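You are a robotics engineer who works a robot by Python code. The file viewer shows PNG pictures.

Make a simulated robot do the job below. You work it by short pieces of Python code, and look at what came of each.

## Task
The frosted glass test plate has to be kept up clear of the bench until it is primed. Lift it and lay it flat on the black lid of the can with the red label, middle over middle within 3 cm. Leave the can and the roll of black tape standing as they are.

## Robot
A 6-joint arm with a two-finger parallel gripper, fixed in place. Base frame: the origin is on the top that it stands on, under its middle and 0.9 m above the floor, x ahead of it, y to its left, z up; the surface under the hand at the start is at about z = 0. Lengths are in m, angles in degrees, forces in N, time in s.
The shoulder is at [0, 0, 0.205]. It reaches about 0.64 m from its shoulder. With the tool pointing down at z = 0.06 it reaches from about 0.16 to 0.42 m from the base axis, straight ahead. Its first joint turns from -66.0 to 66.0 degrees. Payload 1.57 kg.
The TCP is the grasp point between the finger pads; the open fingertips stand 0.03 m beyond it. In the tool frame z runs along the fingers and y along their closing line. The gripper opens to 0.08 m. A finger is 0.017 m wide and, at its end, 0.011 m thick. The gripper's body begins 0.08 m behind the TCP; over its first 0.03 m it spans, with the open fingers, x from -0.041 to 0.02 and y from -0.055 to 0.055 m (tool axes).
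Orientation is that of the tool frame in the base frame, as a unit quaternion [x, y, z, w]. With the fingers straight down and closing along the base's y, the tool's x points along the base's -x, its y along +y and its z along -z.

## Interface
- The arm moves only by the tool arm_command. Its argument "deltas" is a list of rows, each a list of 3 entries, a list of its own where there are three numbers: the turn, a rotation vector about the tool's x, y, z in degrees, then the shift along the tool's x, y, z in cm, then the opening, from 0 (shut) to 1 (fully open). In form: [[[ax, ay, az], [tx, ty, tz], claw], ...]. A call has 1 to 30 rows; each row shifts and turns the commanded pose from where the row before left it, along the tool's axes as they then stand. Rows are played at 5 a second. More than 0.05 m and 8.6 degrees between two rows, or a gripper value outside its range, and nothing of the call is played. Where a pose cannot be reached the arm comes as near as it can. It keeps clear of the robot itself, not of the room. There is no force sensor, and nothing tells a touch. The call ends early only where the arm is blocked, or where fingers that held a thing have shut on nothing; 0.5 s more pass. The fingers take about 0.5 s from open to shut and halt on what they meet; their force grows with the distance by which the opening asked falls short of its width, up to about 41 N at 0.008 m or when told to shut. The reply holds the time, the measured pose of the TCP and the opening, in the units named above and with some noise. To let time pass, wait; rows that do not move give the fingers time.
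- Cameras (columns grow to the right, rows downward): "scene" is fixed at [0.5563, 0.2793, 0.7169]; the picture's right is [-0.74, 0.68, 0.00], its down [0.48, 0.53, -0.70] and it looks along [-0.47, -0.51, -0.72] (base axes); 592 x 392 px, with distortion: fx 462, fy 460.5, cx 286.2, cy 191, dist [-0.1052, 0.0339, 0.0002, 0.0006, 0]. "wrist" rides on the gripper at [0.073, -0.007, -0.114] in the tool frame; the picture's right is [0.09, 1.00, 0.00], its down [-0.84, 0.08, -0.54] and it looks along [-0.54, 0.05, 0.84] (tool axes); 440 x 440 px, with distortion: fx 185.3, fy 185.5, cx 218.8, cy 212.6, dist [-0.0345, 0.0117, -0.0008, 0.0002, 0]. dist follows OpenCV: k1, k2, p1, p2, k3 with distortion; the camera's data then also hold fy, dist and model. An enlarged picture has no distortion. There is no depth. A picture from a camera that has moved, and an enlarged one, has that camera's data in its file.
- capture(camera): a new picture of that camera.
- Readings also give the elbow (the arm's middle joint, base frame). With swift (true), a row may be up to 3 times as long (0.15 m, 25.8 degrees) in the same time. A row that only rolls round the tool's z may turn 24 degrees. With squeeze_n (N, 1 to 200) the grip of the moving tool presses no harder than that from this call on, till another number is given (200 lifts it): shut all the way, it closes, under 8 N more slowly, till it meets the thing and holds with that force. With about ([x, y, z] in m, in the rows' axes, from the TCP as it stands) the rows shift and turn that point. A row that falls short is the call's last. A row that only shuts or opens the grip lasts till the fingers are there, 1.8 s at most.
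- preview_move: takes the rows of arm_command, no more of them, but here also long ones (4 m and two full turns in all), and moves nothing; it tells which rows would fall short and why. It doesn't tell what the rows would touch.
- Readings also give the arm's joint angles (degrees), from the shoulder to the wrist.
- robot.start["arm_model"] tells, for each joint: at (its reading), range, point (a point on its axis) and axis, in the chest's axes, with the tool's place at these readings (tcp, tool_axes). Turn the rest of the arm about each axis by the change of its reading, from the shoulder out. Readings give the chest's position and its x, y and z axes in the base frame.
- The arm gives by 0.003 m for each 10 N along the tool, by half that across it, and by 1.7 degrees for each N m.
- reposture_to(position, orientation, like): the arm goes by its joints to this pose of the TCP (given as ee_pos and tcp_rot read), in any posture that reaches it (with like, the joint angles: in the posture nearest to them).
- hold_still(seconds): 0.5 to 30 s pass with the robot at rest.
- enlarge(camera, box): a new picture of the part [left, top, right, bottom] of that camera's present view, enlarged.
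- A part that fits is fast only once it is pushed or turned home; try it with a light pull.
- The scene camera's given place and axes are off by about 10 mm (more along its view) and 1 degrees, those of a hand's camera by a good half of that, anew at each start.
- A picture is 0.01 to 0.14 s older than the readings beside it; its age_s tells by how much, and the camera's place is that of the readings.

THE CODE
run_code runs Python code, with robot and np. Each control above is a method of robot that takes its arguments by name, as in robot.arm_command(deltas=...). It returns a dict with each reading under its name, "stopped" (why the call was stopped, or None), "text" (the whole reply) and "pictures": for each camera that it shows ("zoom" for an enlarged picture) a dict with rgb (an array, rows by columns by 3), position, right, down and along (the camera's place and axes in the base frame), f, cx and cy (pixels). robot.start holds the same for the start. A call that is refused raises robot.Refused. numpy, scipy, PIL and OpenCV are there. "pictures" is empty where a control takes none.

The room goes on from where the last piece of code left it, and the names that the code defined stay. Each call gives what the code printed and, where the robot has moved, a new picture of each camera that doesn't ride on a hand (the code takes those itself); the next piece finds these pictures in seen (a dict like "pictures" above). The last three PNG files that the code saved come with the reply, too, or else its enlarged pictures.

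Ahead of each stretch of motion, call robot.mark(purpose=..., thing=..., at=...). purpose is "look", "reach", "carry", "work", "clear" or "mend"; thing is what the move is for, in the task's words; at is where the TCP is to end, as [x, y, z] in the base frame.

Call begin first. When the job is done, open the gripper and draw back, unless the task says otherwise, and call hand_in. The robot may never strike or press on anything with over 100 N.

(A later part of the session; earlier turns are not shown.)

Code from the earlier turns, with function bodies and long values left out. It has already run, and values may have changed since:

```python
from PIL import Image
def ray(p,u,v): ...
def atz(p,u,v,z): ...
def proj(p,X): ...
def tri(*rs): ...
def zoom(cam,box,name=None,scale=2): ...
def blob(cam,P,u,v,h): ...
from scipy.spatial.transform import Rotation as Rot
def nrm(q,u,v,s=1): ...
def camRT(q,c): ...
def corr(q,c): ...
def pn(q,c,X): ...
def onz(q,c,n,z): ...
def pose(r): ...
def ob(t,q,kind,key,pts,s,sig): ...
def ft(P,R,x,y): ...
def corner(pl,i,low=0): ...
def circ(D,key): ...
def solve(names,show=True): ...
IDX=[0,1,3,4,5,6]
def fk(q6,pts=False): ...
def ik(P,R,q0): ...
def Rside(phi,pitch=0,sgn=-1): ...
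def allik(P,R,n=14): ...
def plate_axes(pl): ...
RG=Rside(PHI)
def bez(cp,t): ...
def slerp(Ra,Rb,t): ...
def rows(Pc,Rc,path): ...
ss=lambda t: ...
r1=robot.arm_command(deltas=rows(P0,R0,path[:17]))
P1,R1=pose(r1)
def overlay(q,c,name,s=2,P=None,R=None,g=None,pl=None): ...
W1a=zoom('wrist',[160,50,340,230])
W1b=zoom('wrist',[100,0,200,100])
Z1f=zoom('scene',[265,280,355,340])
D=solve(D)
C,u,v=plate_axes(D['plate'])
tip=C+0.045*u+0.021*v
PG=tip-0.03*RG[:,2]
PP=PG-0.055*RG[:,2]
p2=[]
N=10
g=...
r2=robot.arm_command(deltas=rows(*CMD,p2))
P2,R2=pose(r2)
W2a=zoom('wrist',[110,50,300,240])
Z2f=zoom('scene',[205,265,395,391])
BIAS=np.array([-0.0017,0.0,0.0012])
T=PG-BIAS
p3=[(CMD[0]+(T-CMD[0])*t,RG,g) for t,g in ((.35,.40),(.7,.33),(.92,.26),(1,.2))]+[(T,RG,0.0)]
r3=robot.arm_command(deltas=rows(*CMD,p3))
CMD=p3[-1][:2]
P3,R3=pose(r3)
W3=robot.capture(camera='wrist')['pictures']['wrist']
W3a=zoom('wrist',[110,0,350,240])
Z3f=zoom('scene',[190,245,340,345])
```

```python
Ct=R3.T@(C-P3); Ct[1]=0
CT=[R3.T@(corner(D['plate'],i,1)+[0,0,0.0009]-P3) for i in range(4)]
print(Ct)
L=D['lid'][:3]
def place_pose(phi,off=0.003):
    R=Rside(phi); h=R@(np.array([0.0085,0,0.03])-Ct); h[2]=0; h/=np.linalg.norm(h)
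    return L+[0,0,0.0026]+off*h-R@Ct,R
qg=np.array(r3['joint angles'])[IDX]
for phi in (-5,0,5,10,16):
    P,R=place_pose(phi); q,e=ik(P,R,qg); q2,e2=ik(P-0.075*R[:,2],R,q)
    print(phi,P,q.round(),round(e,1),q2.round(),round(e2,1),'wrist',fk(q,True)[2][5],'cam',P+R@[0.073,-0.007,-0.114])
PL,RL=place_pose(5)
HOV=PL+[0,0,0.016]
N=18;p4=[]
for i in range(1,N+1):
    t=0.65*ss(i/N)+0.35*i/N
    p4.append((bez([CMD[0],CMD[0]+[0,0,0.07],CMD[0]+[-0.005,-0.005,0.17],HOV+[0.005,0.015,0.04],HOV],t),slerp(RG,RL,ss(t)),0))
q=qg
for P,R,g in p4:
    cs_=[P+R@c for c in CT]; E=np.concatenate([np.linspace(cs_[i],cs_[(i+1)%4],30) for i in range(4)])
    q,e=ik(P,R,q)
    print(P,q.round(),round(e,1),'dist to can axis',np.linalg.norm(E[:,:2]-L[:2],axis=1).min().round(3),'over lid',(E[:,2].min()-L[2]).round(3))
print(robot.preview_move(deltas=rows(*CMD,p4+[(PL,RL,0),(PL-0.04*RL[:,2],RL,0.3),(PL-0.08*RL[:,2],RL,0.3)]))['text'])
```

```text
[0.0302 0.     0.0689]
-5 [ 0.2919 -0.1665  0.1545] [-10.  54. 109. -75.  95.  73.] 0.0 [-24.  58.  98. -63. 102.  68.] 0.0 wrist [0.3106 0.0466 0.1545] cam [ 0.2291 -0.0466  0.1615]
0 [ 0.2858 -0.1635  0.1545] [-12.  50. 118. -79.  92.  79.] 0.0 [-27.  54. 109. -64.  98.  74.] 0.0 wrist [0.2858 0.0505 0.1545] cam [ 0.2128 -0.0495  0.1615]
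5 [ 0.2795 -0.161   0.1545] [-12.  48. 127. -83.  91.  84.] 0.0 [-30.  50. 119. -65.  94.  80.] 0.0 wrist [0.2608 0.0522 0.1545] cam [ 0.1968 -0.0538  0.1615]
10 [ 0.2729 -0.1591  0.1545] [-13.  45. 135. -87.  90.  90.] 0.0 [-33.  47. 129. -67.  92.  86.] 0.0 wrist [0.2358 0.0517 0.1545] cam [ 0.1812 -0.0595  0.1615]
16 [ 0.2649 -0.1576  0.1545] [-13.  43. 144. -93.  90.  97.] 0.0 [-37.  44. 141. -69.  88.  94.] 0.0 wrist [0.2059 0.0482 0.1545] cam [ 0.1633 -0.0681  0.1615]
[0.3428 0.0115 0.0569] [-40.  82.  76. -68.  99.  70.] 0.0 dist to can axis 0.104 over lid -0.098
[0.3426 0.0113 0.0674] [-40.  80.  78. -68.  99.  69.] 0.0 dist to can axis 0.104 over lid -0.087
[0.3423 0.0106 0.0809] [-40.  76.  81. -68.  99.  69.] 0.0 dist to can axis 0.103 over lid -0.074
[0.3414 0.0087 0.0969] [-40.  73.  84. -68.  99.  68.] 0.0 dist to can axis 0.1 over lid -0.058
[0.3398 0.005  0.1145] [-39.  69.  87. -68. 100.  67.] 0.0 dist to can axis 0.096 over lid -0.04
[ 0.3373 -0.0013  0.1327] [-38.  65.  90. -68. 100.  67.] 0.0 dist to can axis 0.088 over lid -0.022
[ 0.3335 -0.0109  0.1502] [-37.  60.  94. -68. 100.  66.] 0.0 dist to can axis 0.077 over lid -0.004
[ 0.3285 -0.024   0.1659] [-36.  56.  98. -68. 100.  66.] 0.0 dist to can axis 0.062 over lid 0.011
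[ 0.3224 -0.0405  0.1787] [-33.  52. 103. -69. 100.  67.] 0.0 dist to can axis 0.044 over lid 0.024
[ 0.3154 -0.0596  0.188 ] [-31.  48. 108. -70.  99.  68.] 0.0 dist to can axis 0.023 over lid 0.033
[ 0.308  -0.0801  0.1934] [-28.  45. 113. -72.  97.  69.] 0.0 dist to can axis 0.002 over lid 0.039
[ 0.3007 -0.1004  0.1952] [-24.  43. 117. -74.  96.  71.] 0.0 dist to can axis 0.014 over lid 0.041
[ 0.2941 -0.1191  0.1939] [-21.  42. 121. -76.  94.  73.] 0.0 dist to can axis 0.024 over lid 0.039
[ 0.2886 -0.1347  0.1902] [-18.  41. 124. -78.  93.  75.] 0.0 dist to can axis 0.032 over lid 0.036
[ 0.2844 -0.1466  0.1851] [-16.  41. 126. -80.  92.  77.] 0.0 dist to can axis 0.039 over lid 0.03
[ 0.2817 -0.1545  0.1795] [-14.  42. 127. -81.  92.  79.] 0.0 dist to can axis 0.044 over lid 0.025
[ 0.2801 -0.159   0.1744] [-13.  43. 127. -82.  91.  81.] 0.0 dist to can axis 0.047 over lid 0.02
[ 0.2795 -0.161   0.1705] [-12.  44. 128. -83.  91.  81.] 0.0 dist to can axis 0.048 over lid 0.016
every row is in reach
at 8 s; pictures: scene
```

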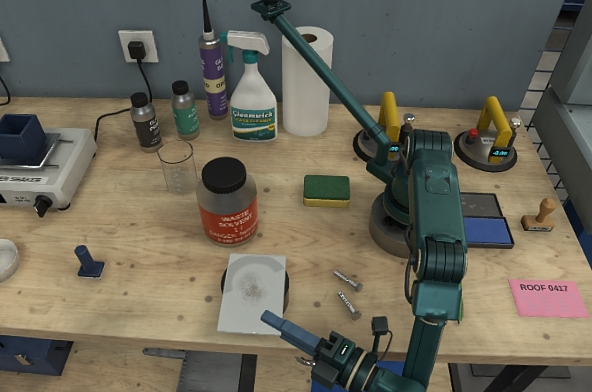

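```python
robot.mark(purpose='carry',thing='frosted glass test plate',at=PL.tolist())
r4=robot.arm_command(deltas=rows(*CMD,p4[:6])); CMD=p4[5][:2]
print(r4['text'])
P4,R4=pose(r4); print(P4-CMD[0],np.degrees(Rot.from_matrix(CMD[1].T@R4).as_rotvec()))
W4a=zoom('wrist',[110,0,350,240])
Image.fromarray(np.hstack([W3a['rgb'],W4a['rgb']])).resize((1760,880),Image.LANCZOS).save('a.png')
def held(P,R):
    pl=D['plate'].copy(); c=P+R@Ct; uu=R@R3.T@u; pl[:4]=[c[0],c[1],np.arctan2(uu[1],uu[0]),c[2]+pl[6]/2]; return pl
Z4f=zoom('scene',[160,205,340,325]); overlay(Z4f,D['cs'],'c.png',2,P4,R4,r4['grip_width'],held(P4,R4))
```

```text
time: 10.1
ee_pos: [0.3368, -0.0012, 0.1345]
tcp_rot: [-0.084, 0.704, -0.7, 0.084]
grip_width: 0.0056
joint angles: [-38.3, 64.1, 0.0, 90.4, -67.4, 100.1, 66.6]
elbow: [0.1685, 0.1323, 0.2818]
joints allow a turn about the tool's z of: [100.0, -240.0]
chest position: [-0.0005, -0.0001, 0.2063]
chest axes: [[1.0, 0.0, 0.0], [0.0, 1.0, 0.0], [0.0, 0.0, 1.0]]
[-0.0005  0.0001  0.0018] [-0.3218  0.1794  0.039 ]
at 10 s; pictures: scene, a.png, c.png
```

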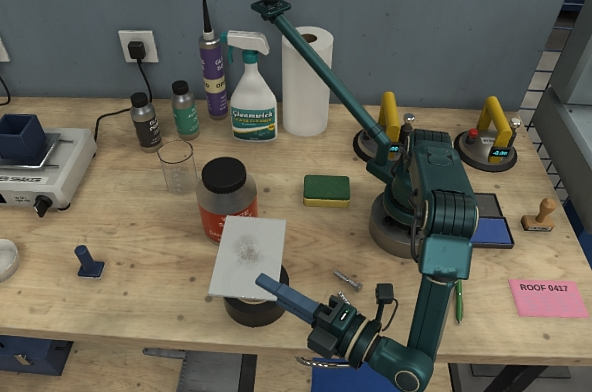

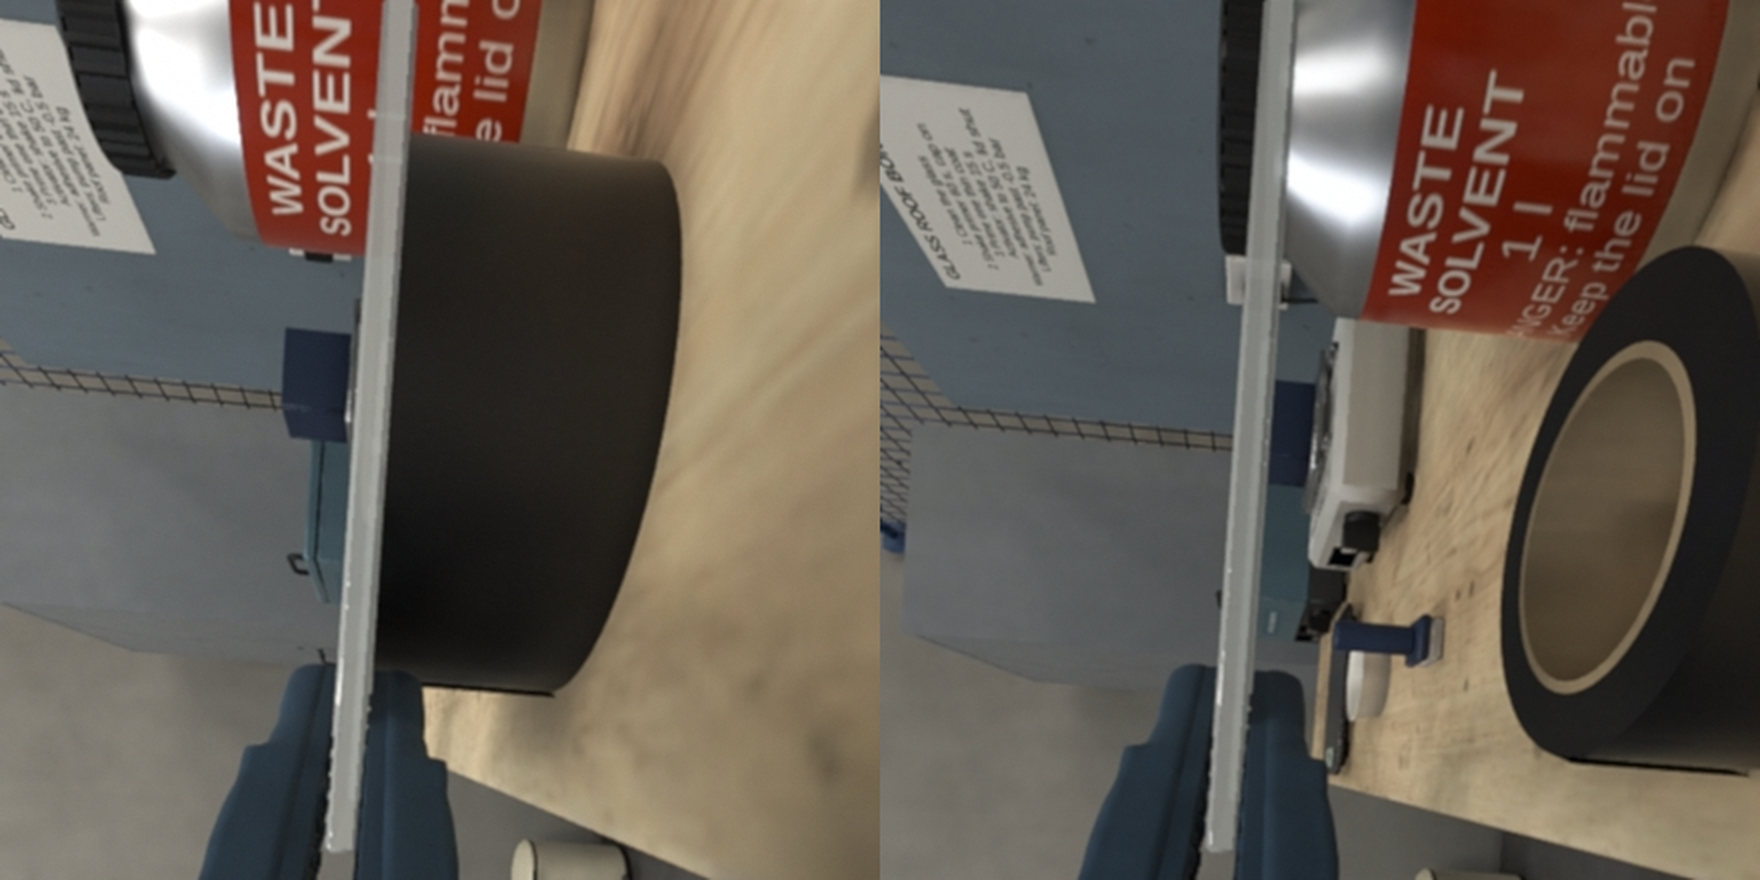

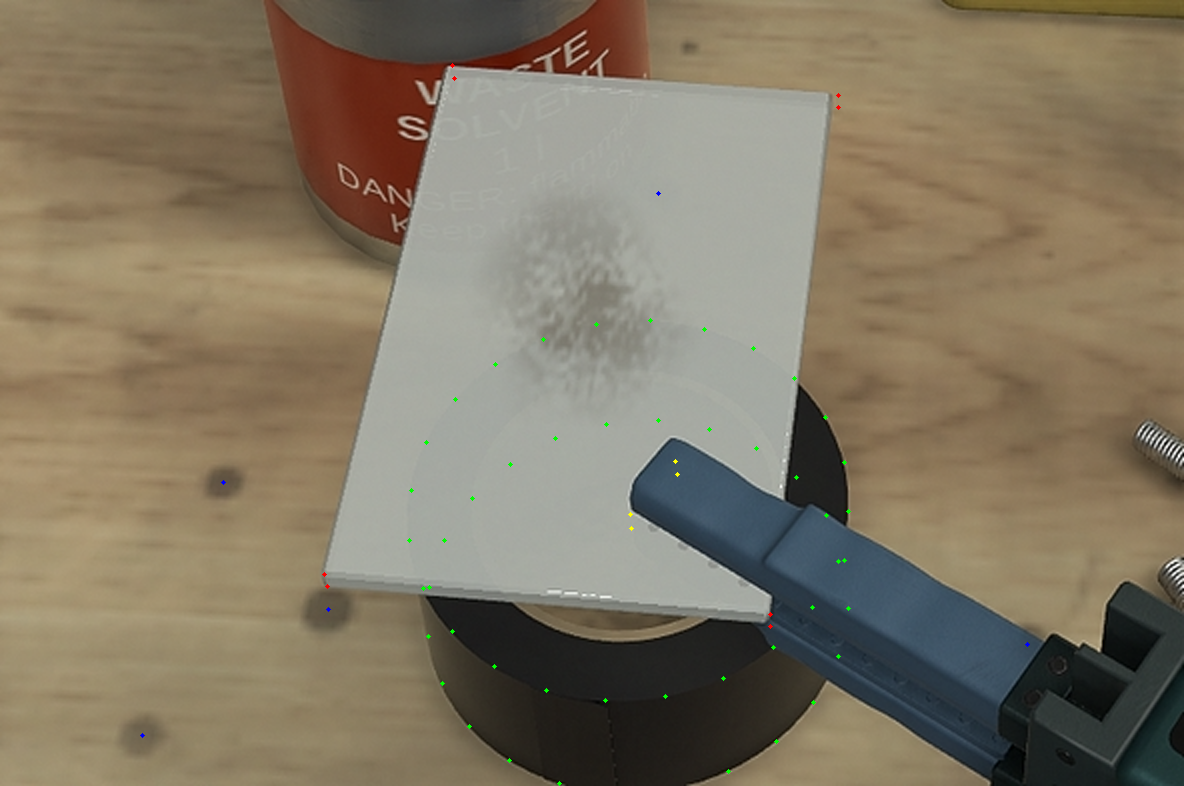

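```python
robot.mark(purpose='carry',thing='frosted glass test plate',at=PL.tolist())
p5=p4[6:-1]+[(PL+[0,0,0.014],RL,0),(PL+[0,0,0.009],RL,0)]
r5=robot.arm_command(deltas=rows(*CMD,p5)); CMD=p5[-1][:2]
print(r5['text'])
P5,R5=pose(r5); print(P5-CMD[0],np.degrees(Rot.from_matrix(CMD[1].T@R5).as_rotvec()), 'centre',P5+R5@Ct-L)
W5a=zoom('wrist',[110,0,350,240]); overlay(W5a,D['cw'],'a.png',3,P5,R5,r5['grip_width'],held(P5,R5))
Z5f=zoom('scene',[140,115,320,235]); overlay(Z5f,D['cs'],'c.png',2,P5,R5,r5['grip_width'],held(P5,R5))
```

```text
time: 13.2
ee_pos: [0.2788, -0.1616, 0.1646]
tcp_rot: [-0.033, 0.708, -0.705, 0.032]
grip_width: 0.0056
joint angles: [-12.3, 45.0, 0.0, 127.7, -82.8, 90.7, 82.9]
elbow: [0.1736, 0.0371, 0.3504]
joints allow a turn about the tool's z of: [90.0, -250.0]
chest position: [-0.0005, -0.0001, 0.2063]
chest axes: [[1.0, 0.0, 0.0], [0.0, 1.0, 0.0], [0.0, 0.0, 1.0]]
[-0.0007 -0.0006  0.0011] [-0.2463 -0.2677 -0.0703] centre [0.0009 0.002  0.0125]
at 13 s; pictures: scene, a.png, c.png
```

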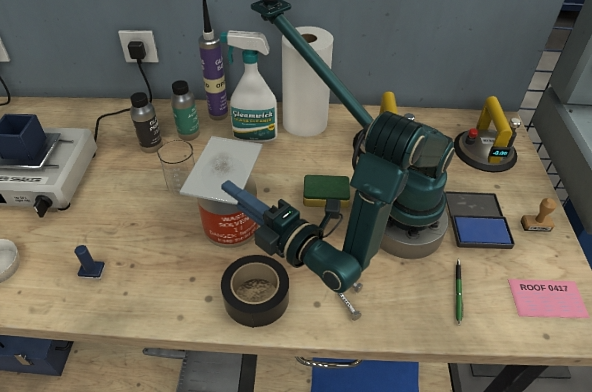

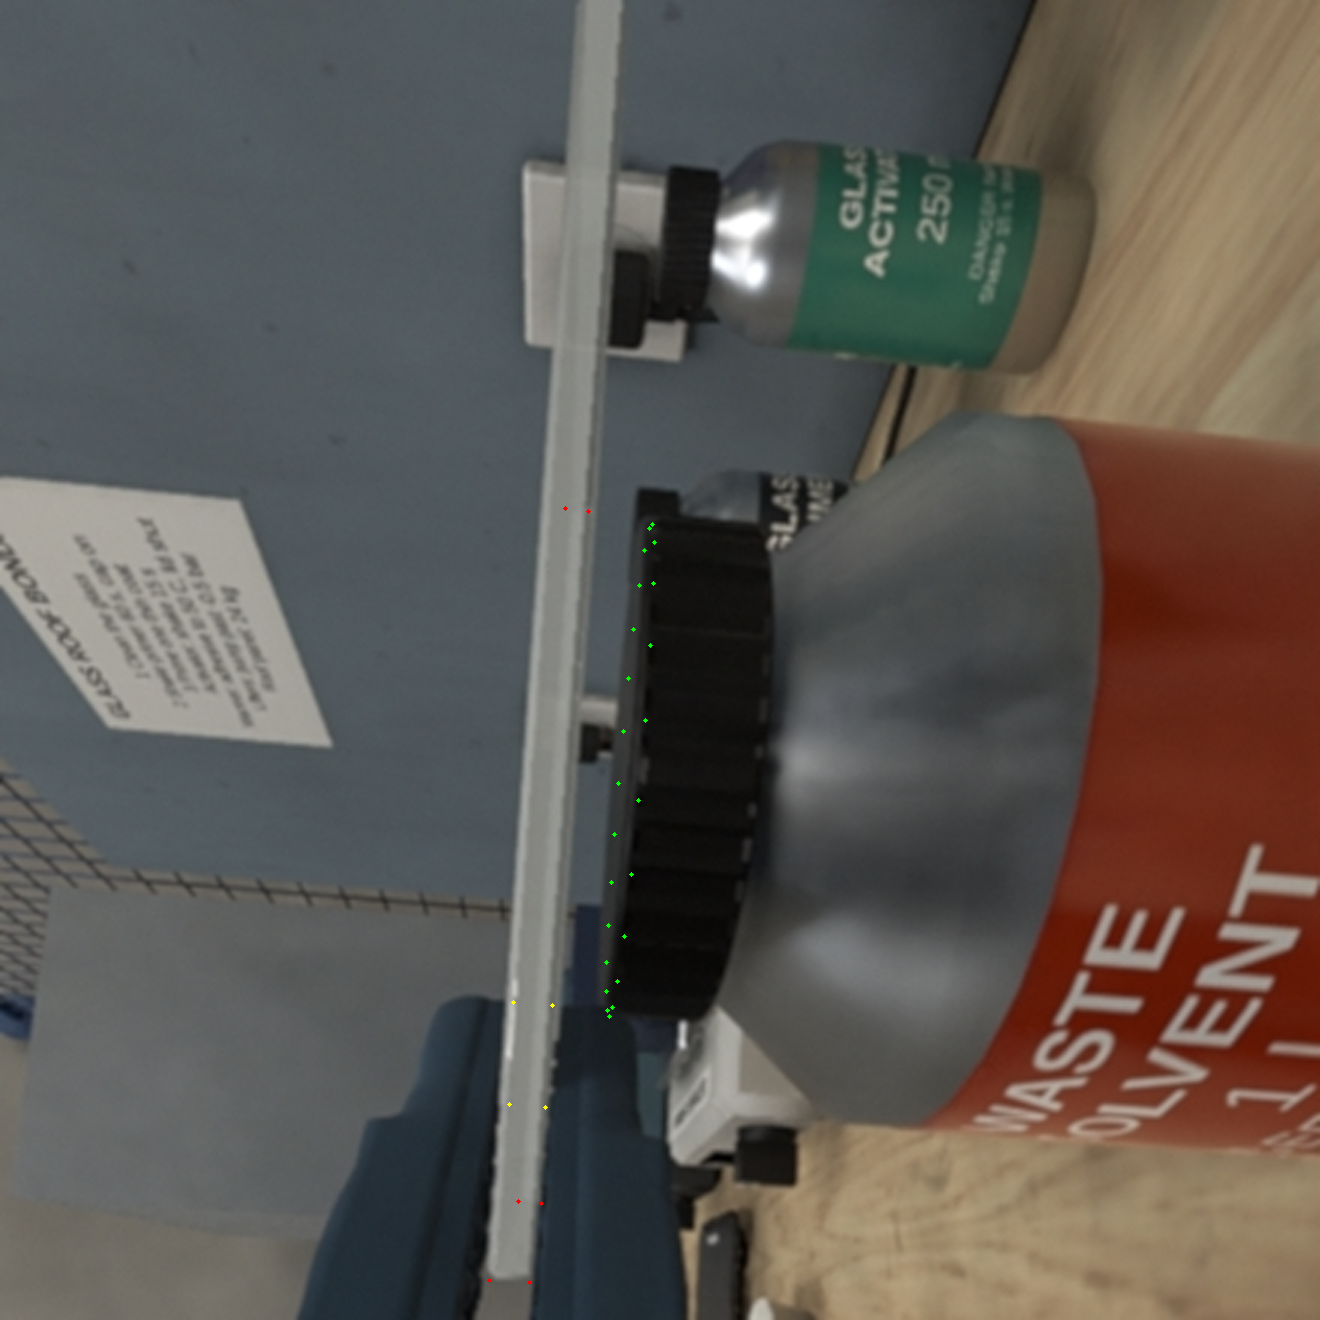

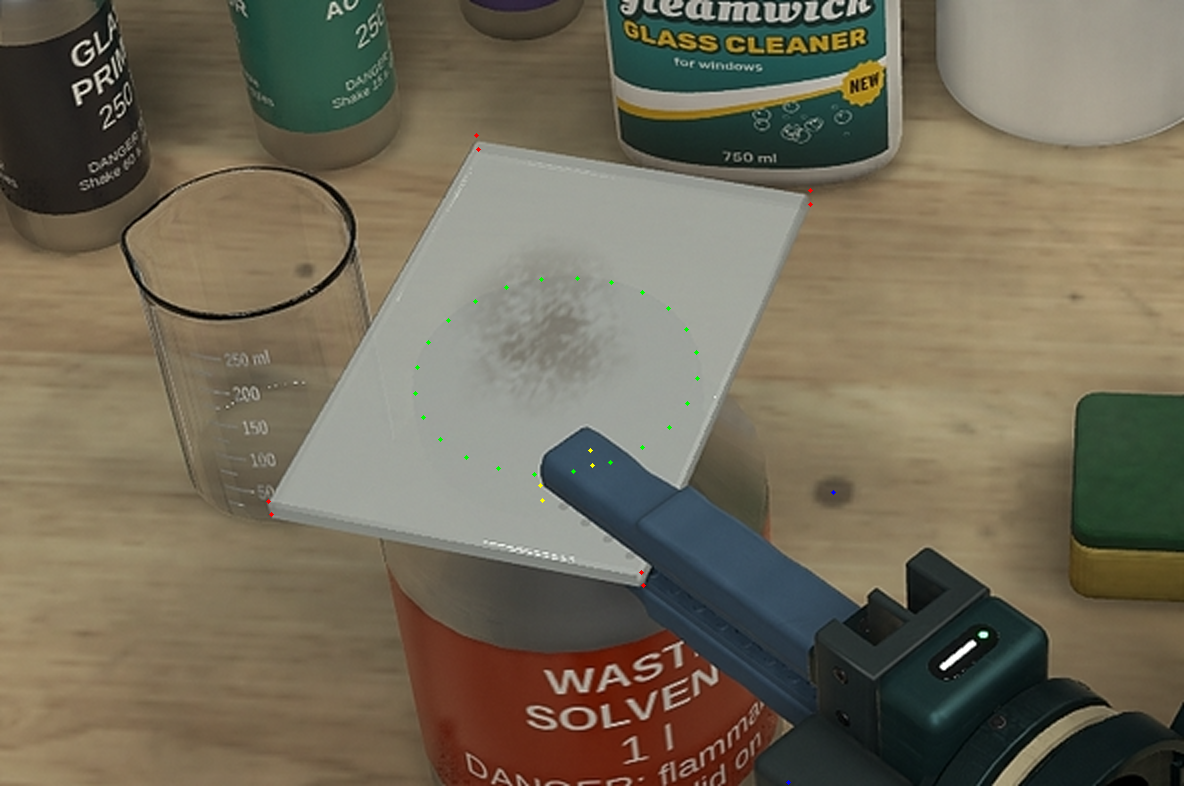

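```python
print('finger gap',np.linalg.norm(ft(P5,R5,.0085,0)[:2]-L[:2])-D['lid'][3])
RL2=Rside(5,-0.45)
robot.mark(purpose='carry',thing='frosted glass test plate',at=PL.tolist())
p6=[(CMD[0]-[0,0,0.0095*t],slerp(RL,RL2,min(1,t*1.4)),0) for t in (.4,.7,.9,1)]
r6=robot.arm_command(deltas=rows(*CMD,p6)); CMD=p6[-1][:2]
print(r6['text'])
P6,R6=pose(r6); print(P6-CMD[0],np.degrees(Rot.from_matrix(CMD[1].T@R6).as_rotvec()), 'centre',P6+R6@Ct-L)
W6a=zoom('wrist',[160,80,280,200],'a.png',2)
Z6f=zoom('scene',[140,115,320,235],'c.png')
```

```text
finger gap 0.00868888880489365
time: 14.1
ee_pos: [0.2791, -0.1621, 0.1554]
tcp_rot: [0.032, -0.703, 0.709, -0.032]
grip_width: 0.0056
joint angles: [-12.3, 47.6, 0.0, 127.0, -82.9, 91.2, 84.7]
elbow: [0.1762, 0.041, 0.3429]
joints allow a turn about the tool's z of: [80.0, -250.0]
chest position: [-0.0005, -0.0001, 0.2063]
chest axes: [[1.0, 0.0, 0.0], [0.0, 1.0, 0.0], [0.0, 0.0, 1.0]]
[-0.0004 -0.0011  0.0014] [ 0.036  -0.1905 -0.0205] centre [0.0011 0.0016 0.0041]
at 14 s; pictures: scene, a.png, c.png
```

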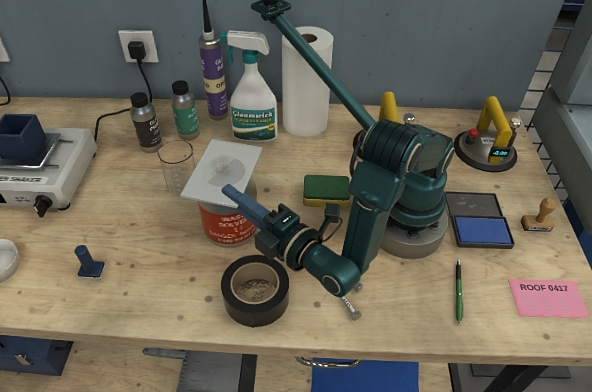

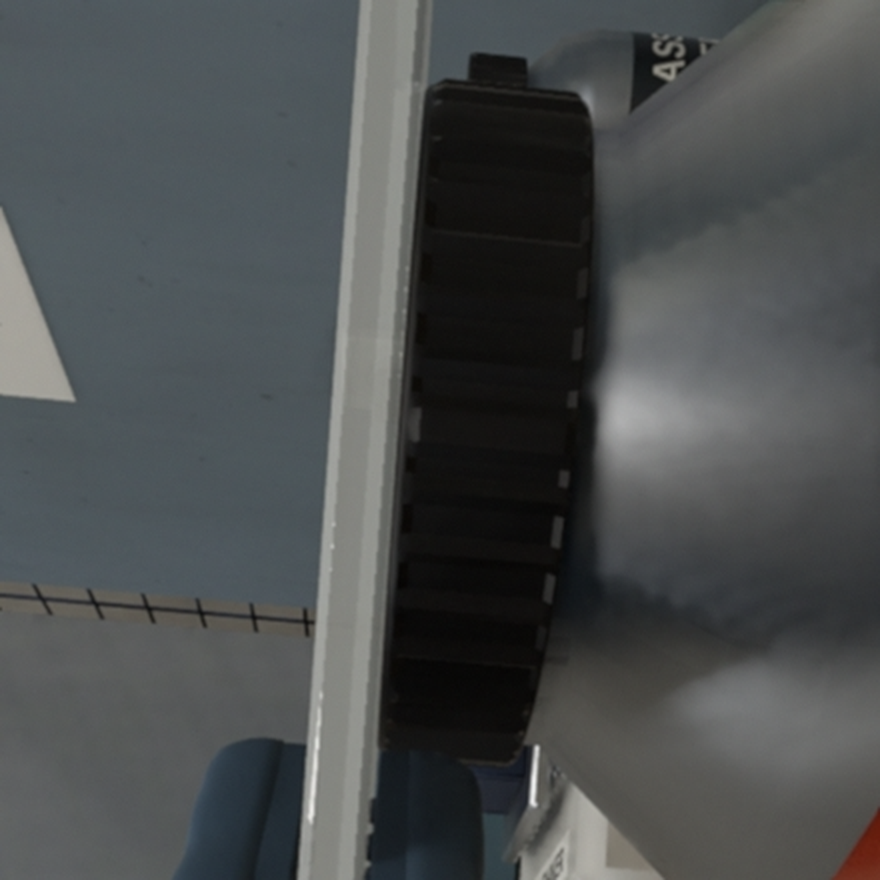

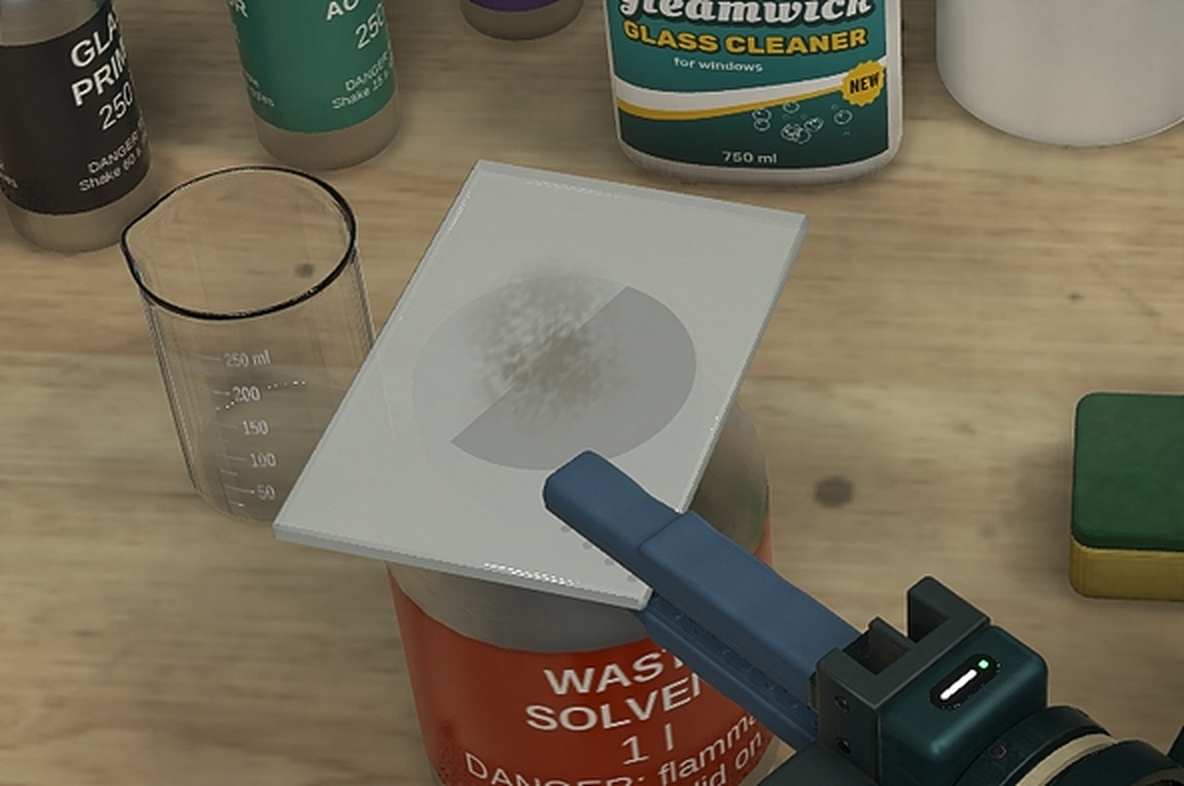

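```python
Pd=CMD[0]-[0,0,0.0006]; back=-RL[:,2]
p7=[(Pd,RL2,0),(Pd,RL2,0.3)]+[(Pd+back*d,RL2,g) for d,g in ((.005,.3),(.016,.3),(.031,.3),(.048,.3),(.065,.45),(.08,.65),(.09,.85),(.095,1))]
print(robot.preview_move(deltas=rows(*CMD,p7))['text'])
robot.mark(purpose='clear',thing='frosted glass test plate',at=p7[-1][0].tolist())
r7=robot.arm_command(deltas=rows(*CMD,p7)); CMD=p7[-1][:2]
print(r7['text'])
P7,R7=pose(r7)
plf=held(P6,R6); plf[3]=L[2]+plf[6]
W7=robot.capture(camera='wrist')['pictures']['wrist']; overlay(W7,D['cw'],'a.png',2,pl=plf)
Z7=zoom('scene',[140,115,320,235]); overlay(Z7,D['cs'],'c.png',2,pl=plf)
Z7r=zoom('scene',[170,200,380,340]); overlay(Z7r,D['cs'],'d.png',2,pl=plf)
```

```text
every row is in reach
time: 16.7
ee_pos: [0.2697, -0.0661, 0.1534]
tcp_rot: [0.032, -0.703, 0.709, -0.033]
grip_width: 0.0799
joint angles: [-34.1, 51.3, 0.0, 116.7, -61.7, 96.2, 79.6]
elbow: [0.1583, 0.1086, 0.3266]
joints allow a turn about the tool's z of: [90.0, -250.0]
chest position: [-0.0005, -0.0001, 0.2063]
chest axes: [[1.0, 0.0, 0.0], [0.0, 1.0, 0.0], [0.0, 0.0, 1.0]]
at 17 s; pictures: scene, a.png, c.png, d.png
```

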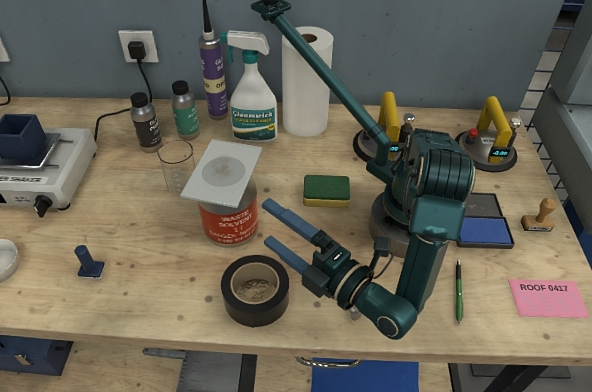

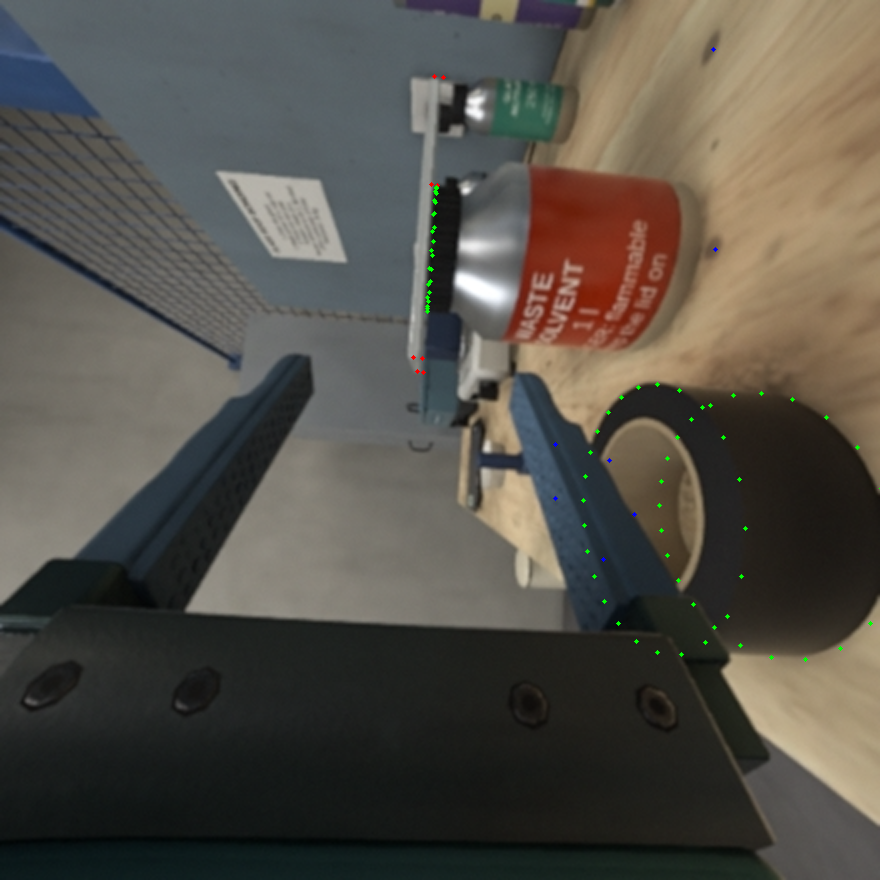

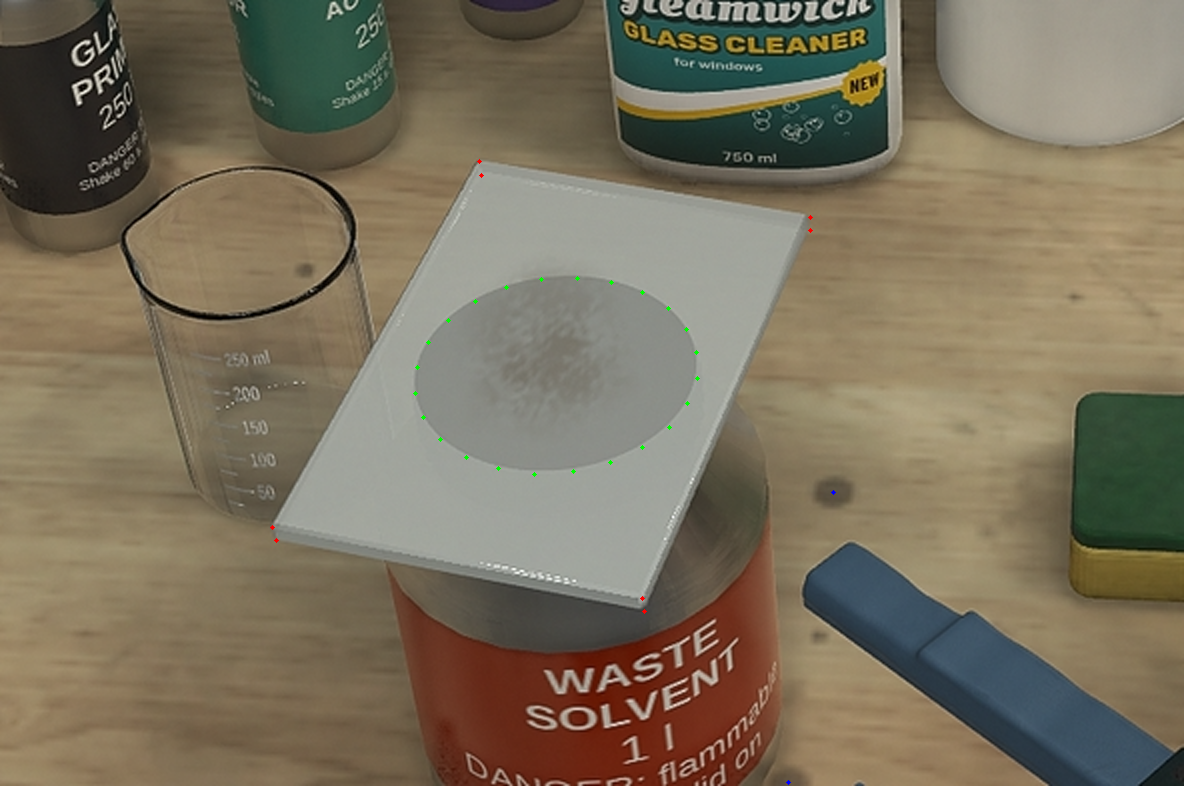

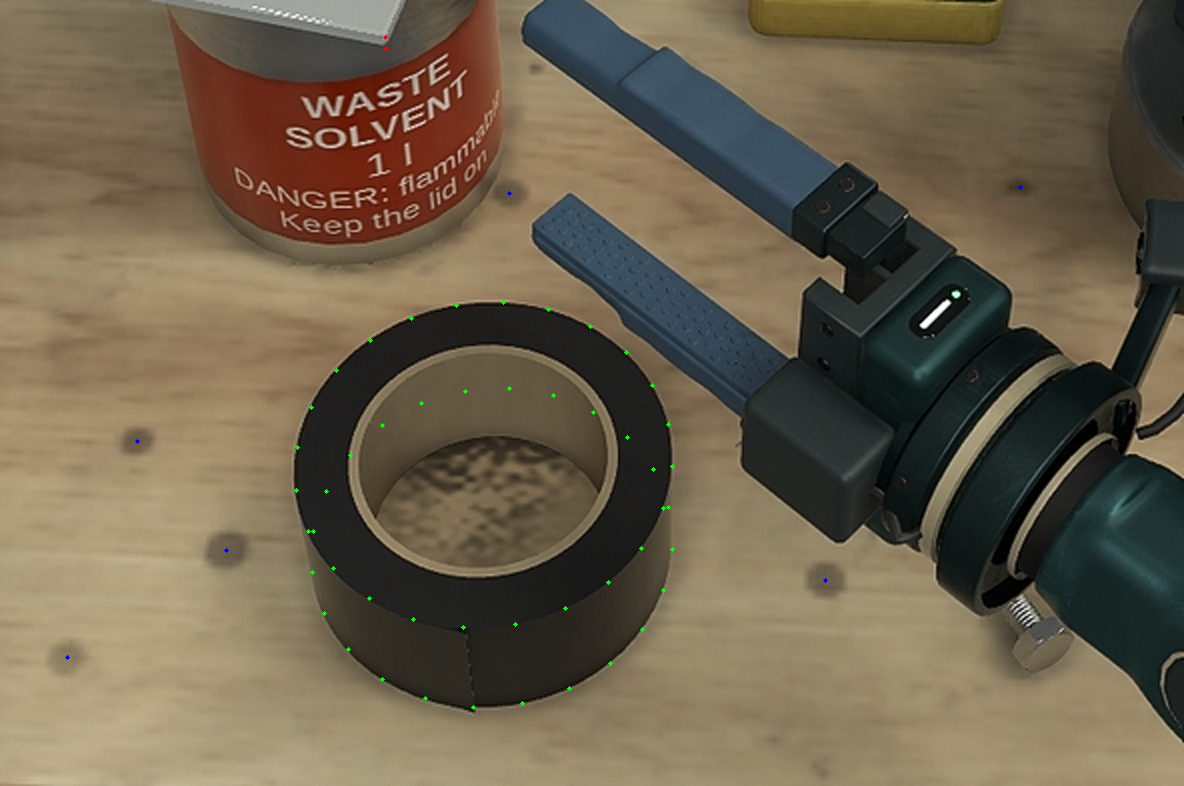

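Request:
hand_in()

```text
Handed in.
```

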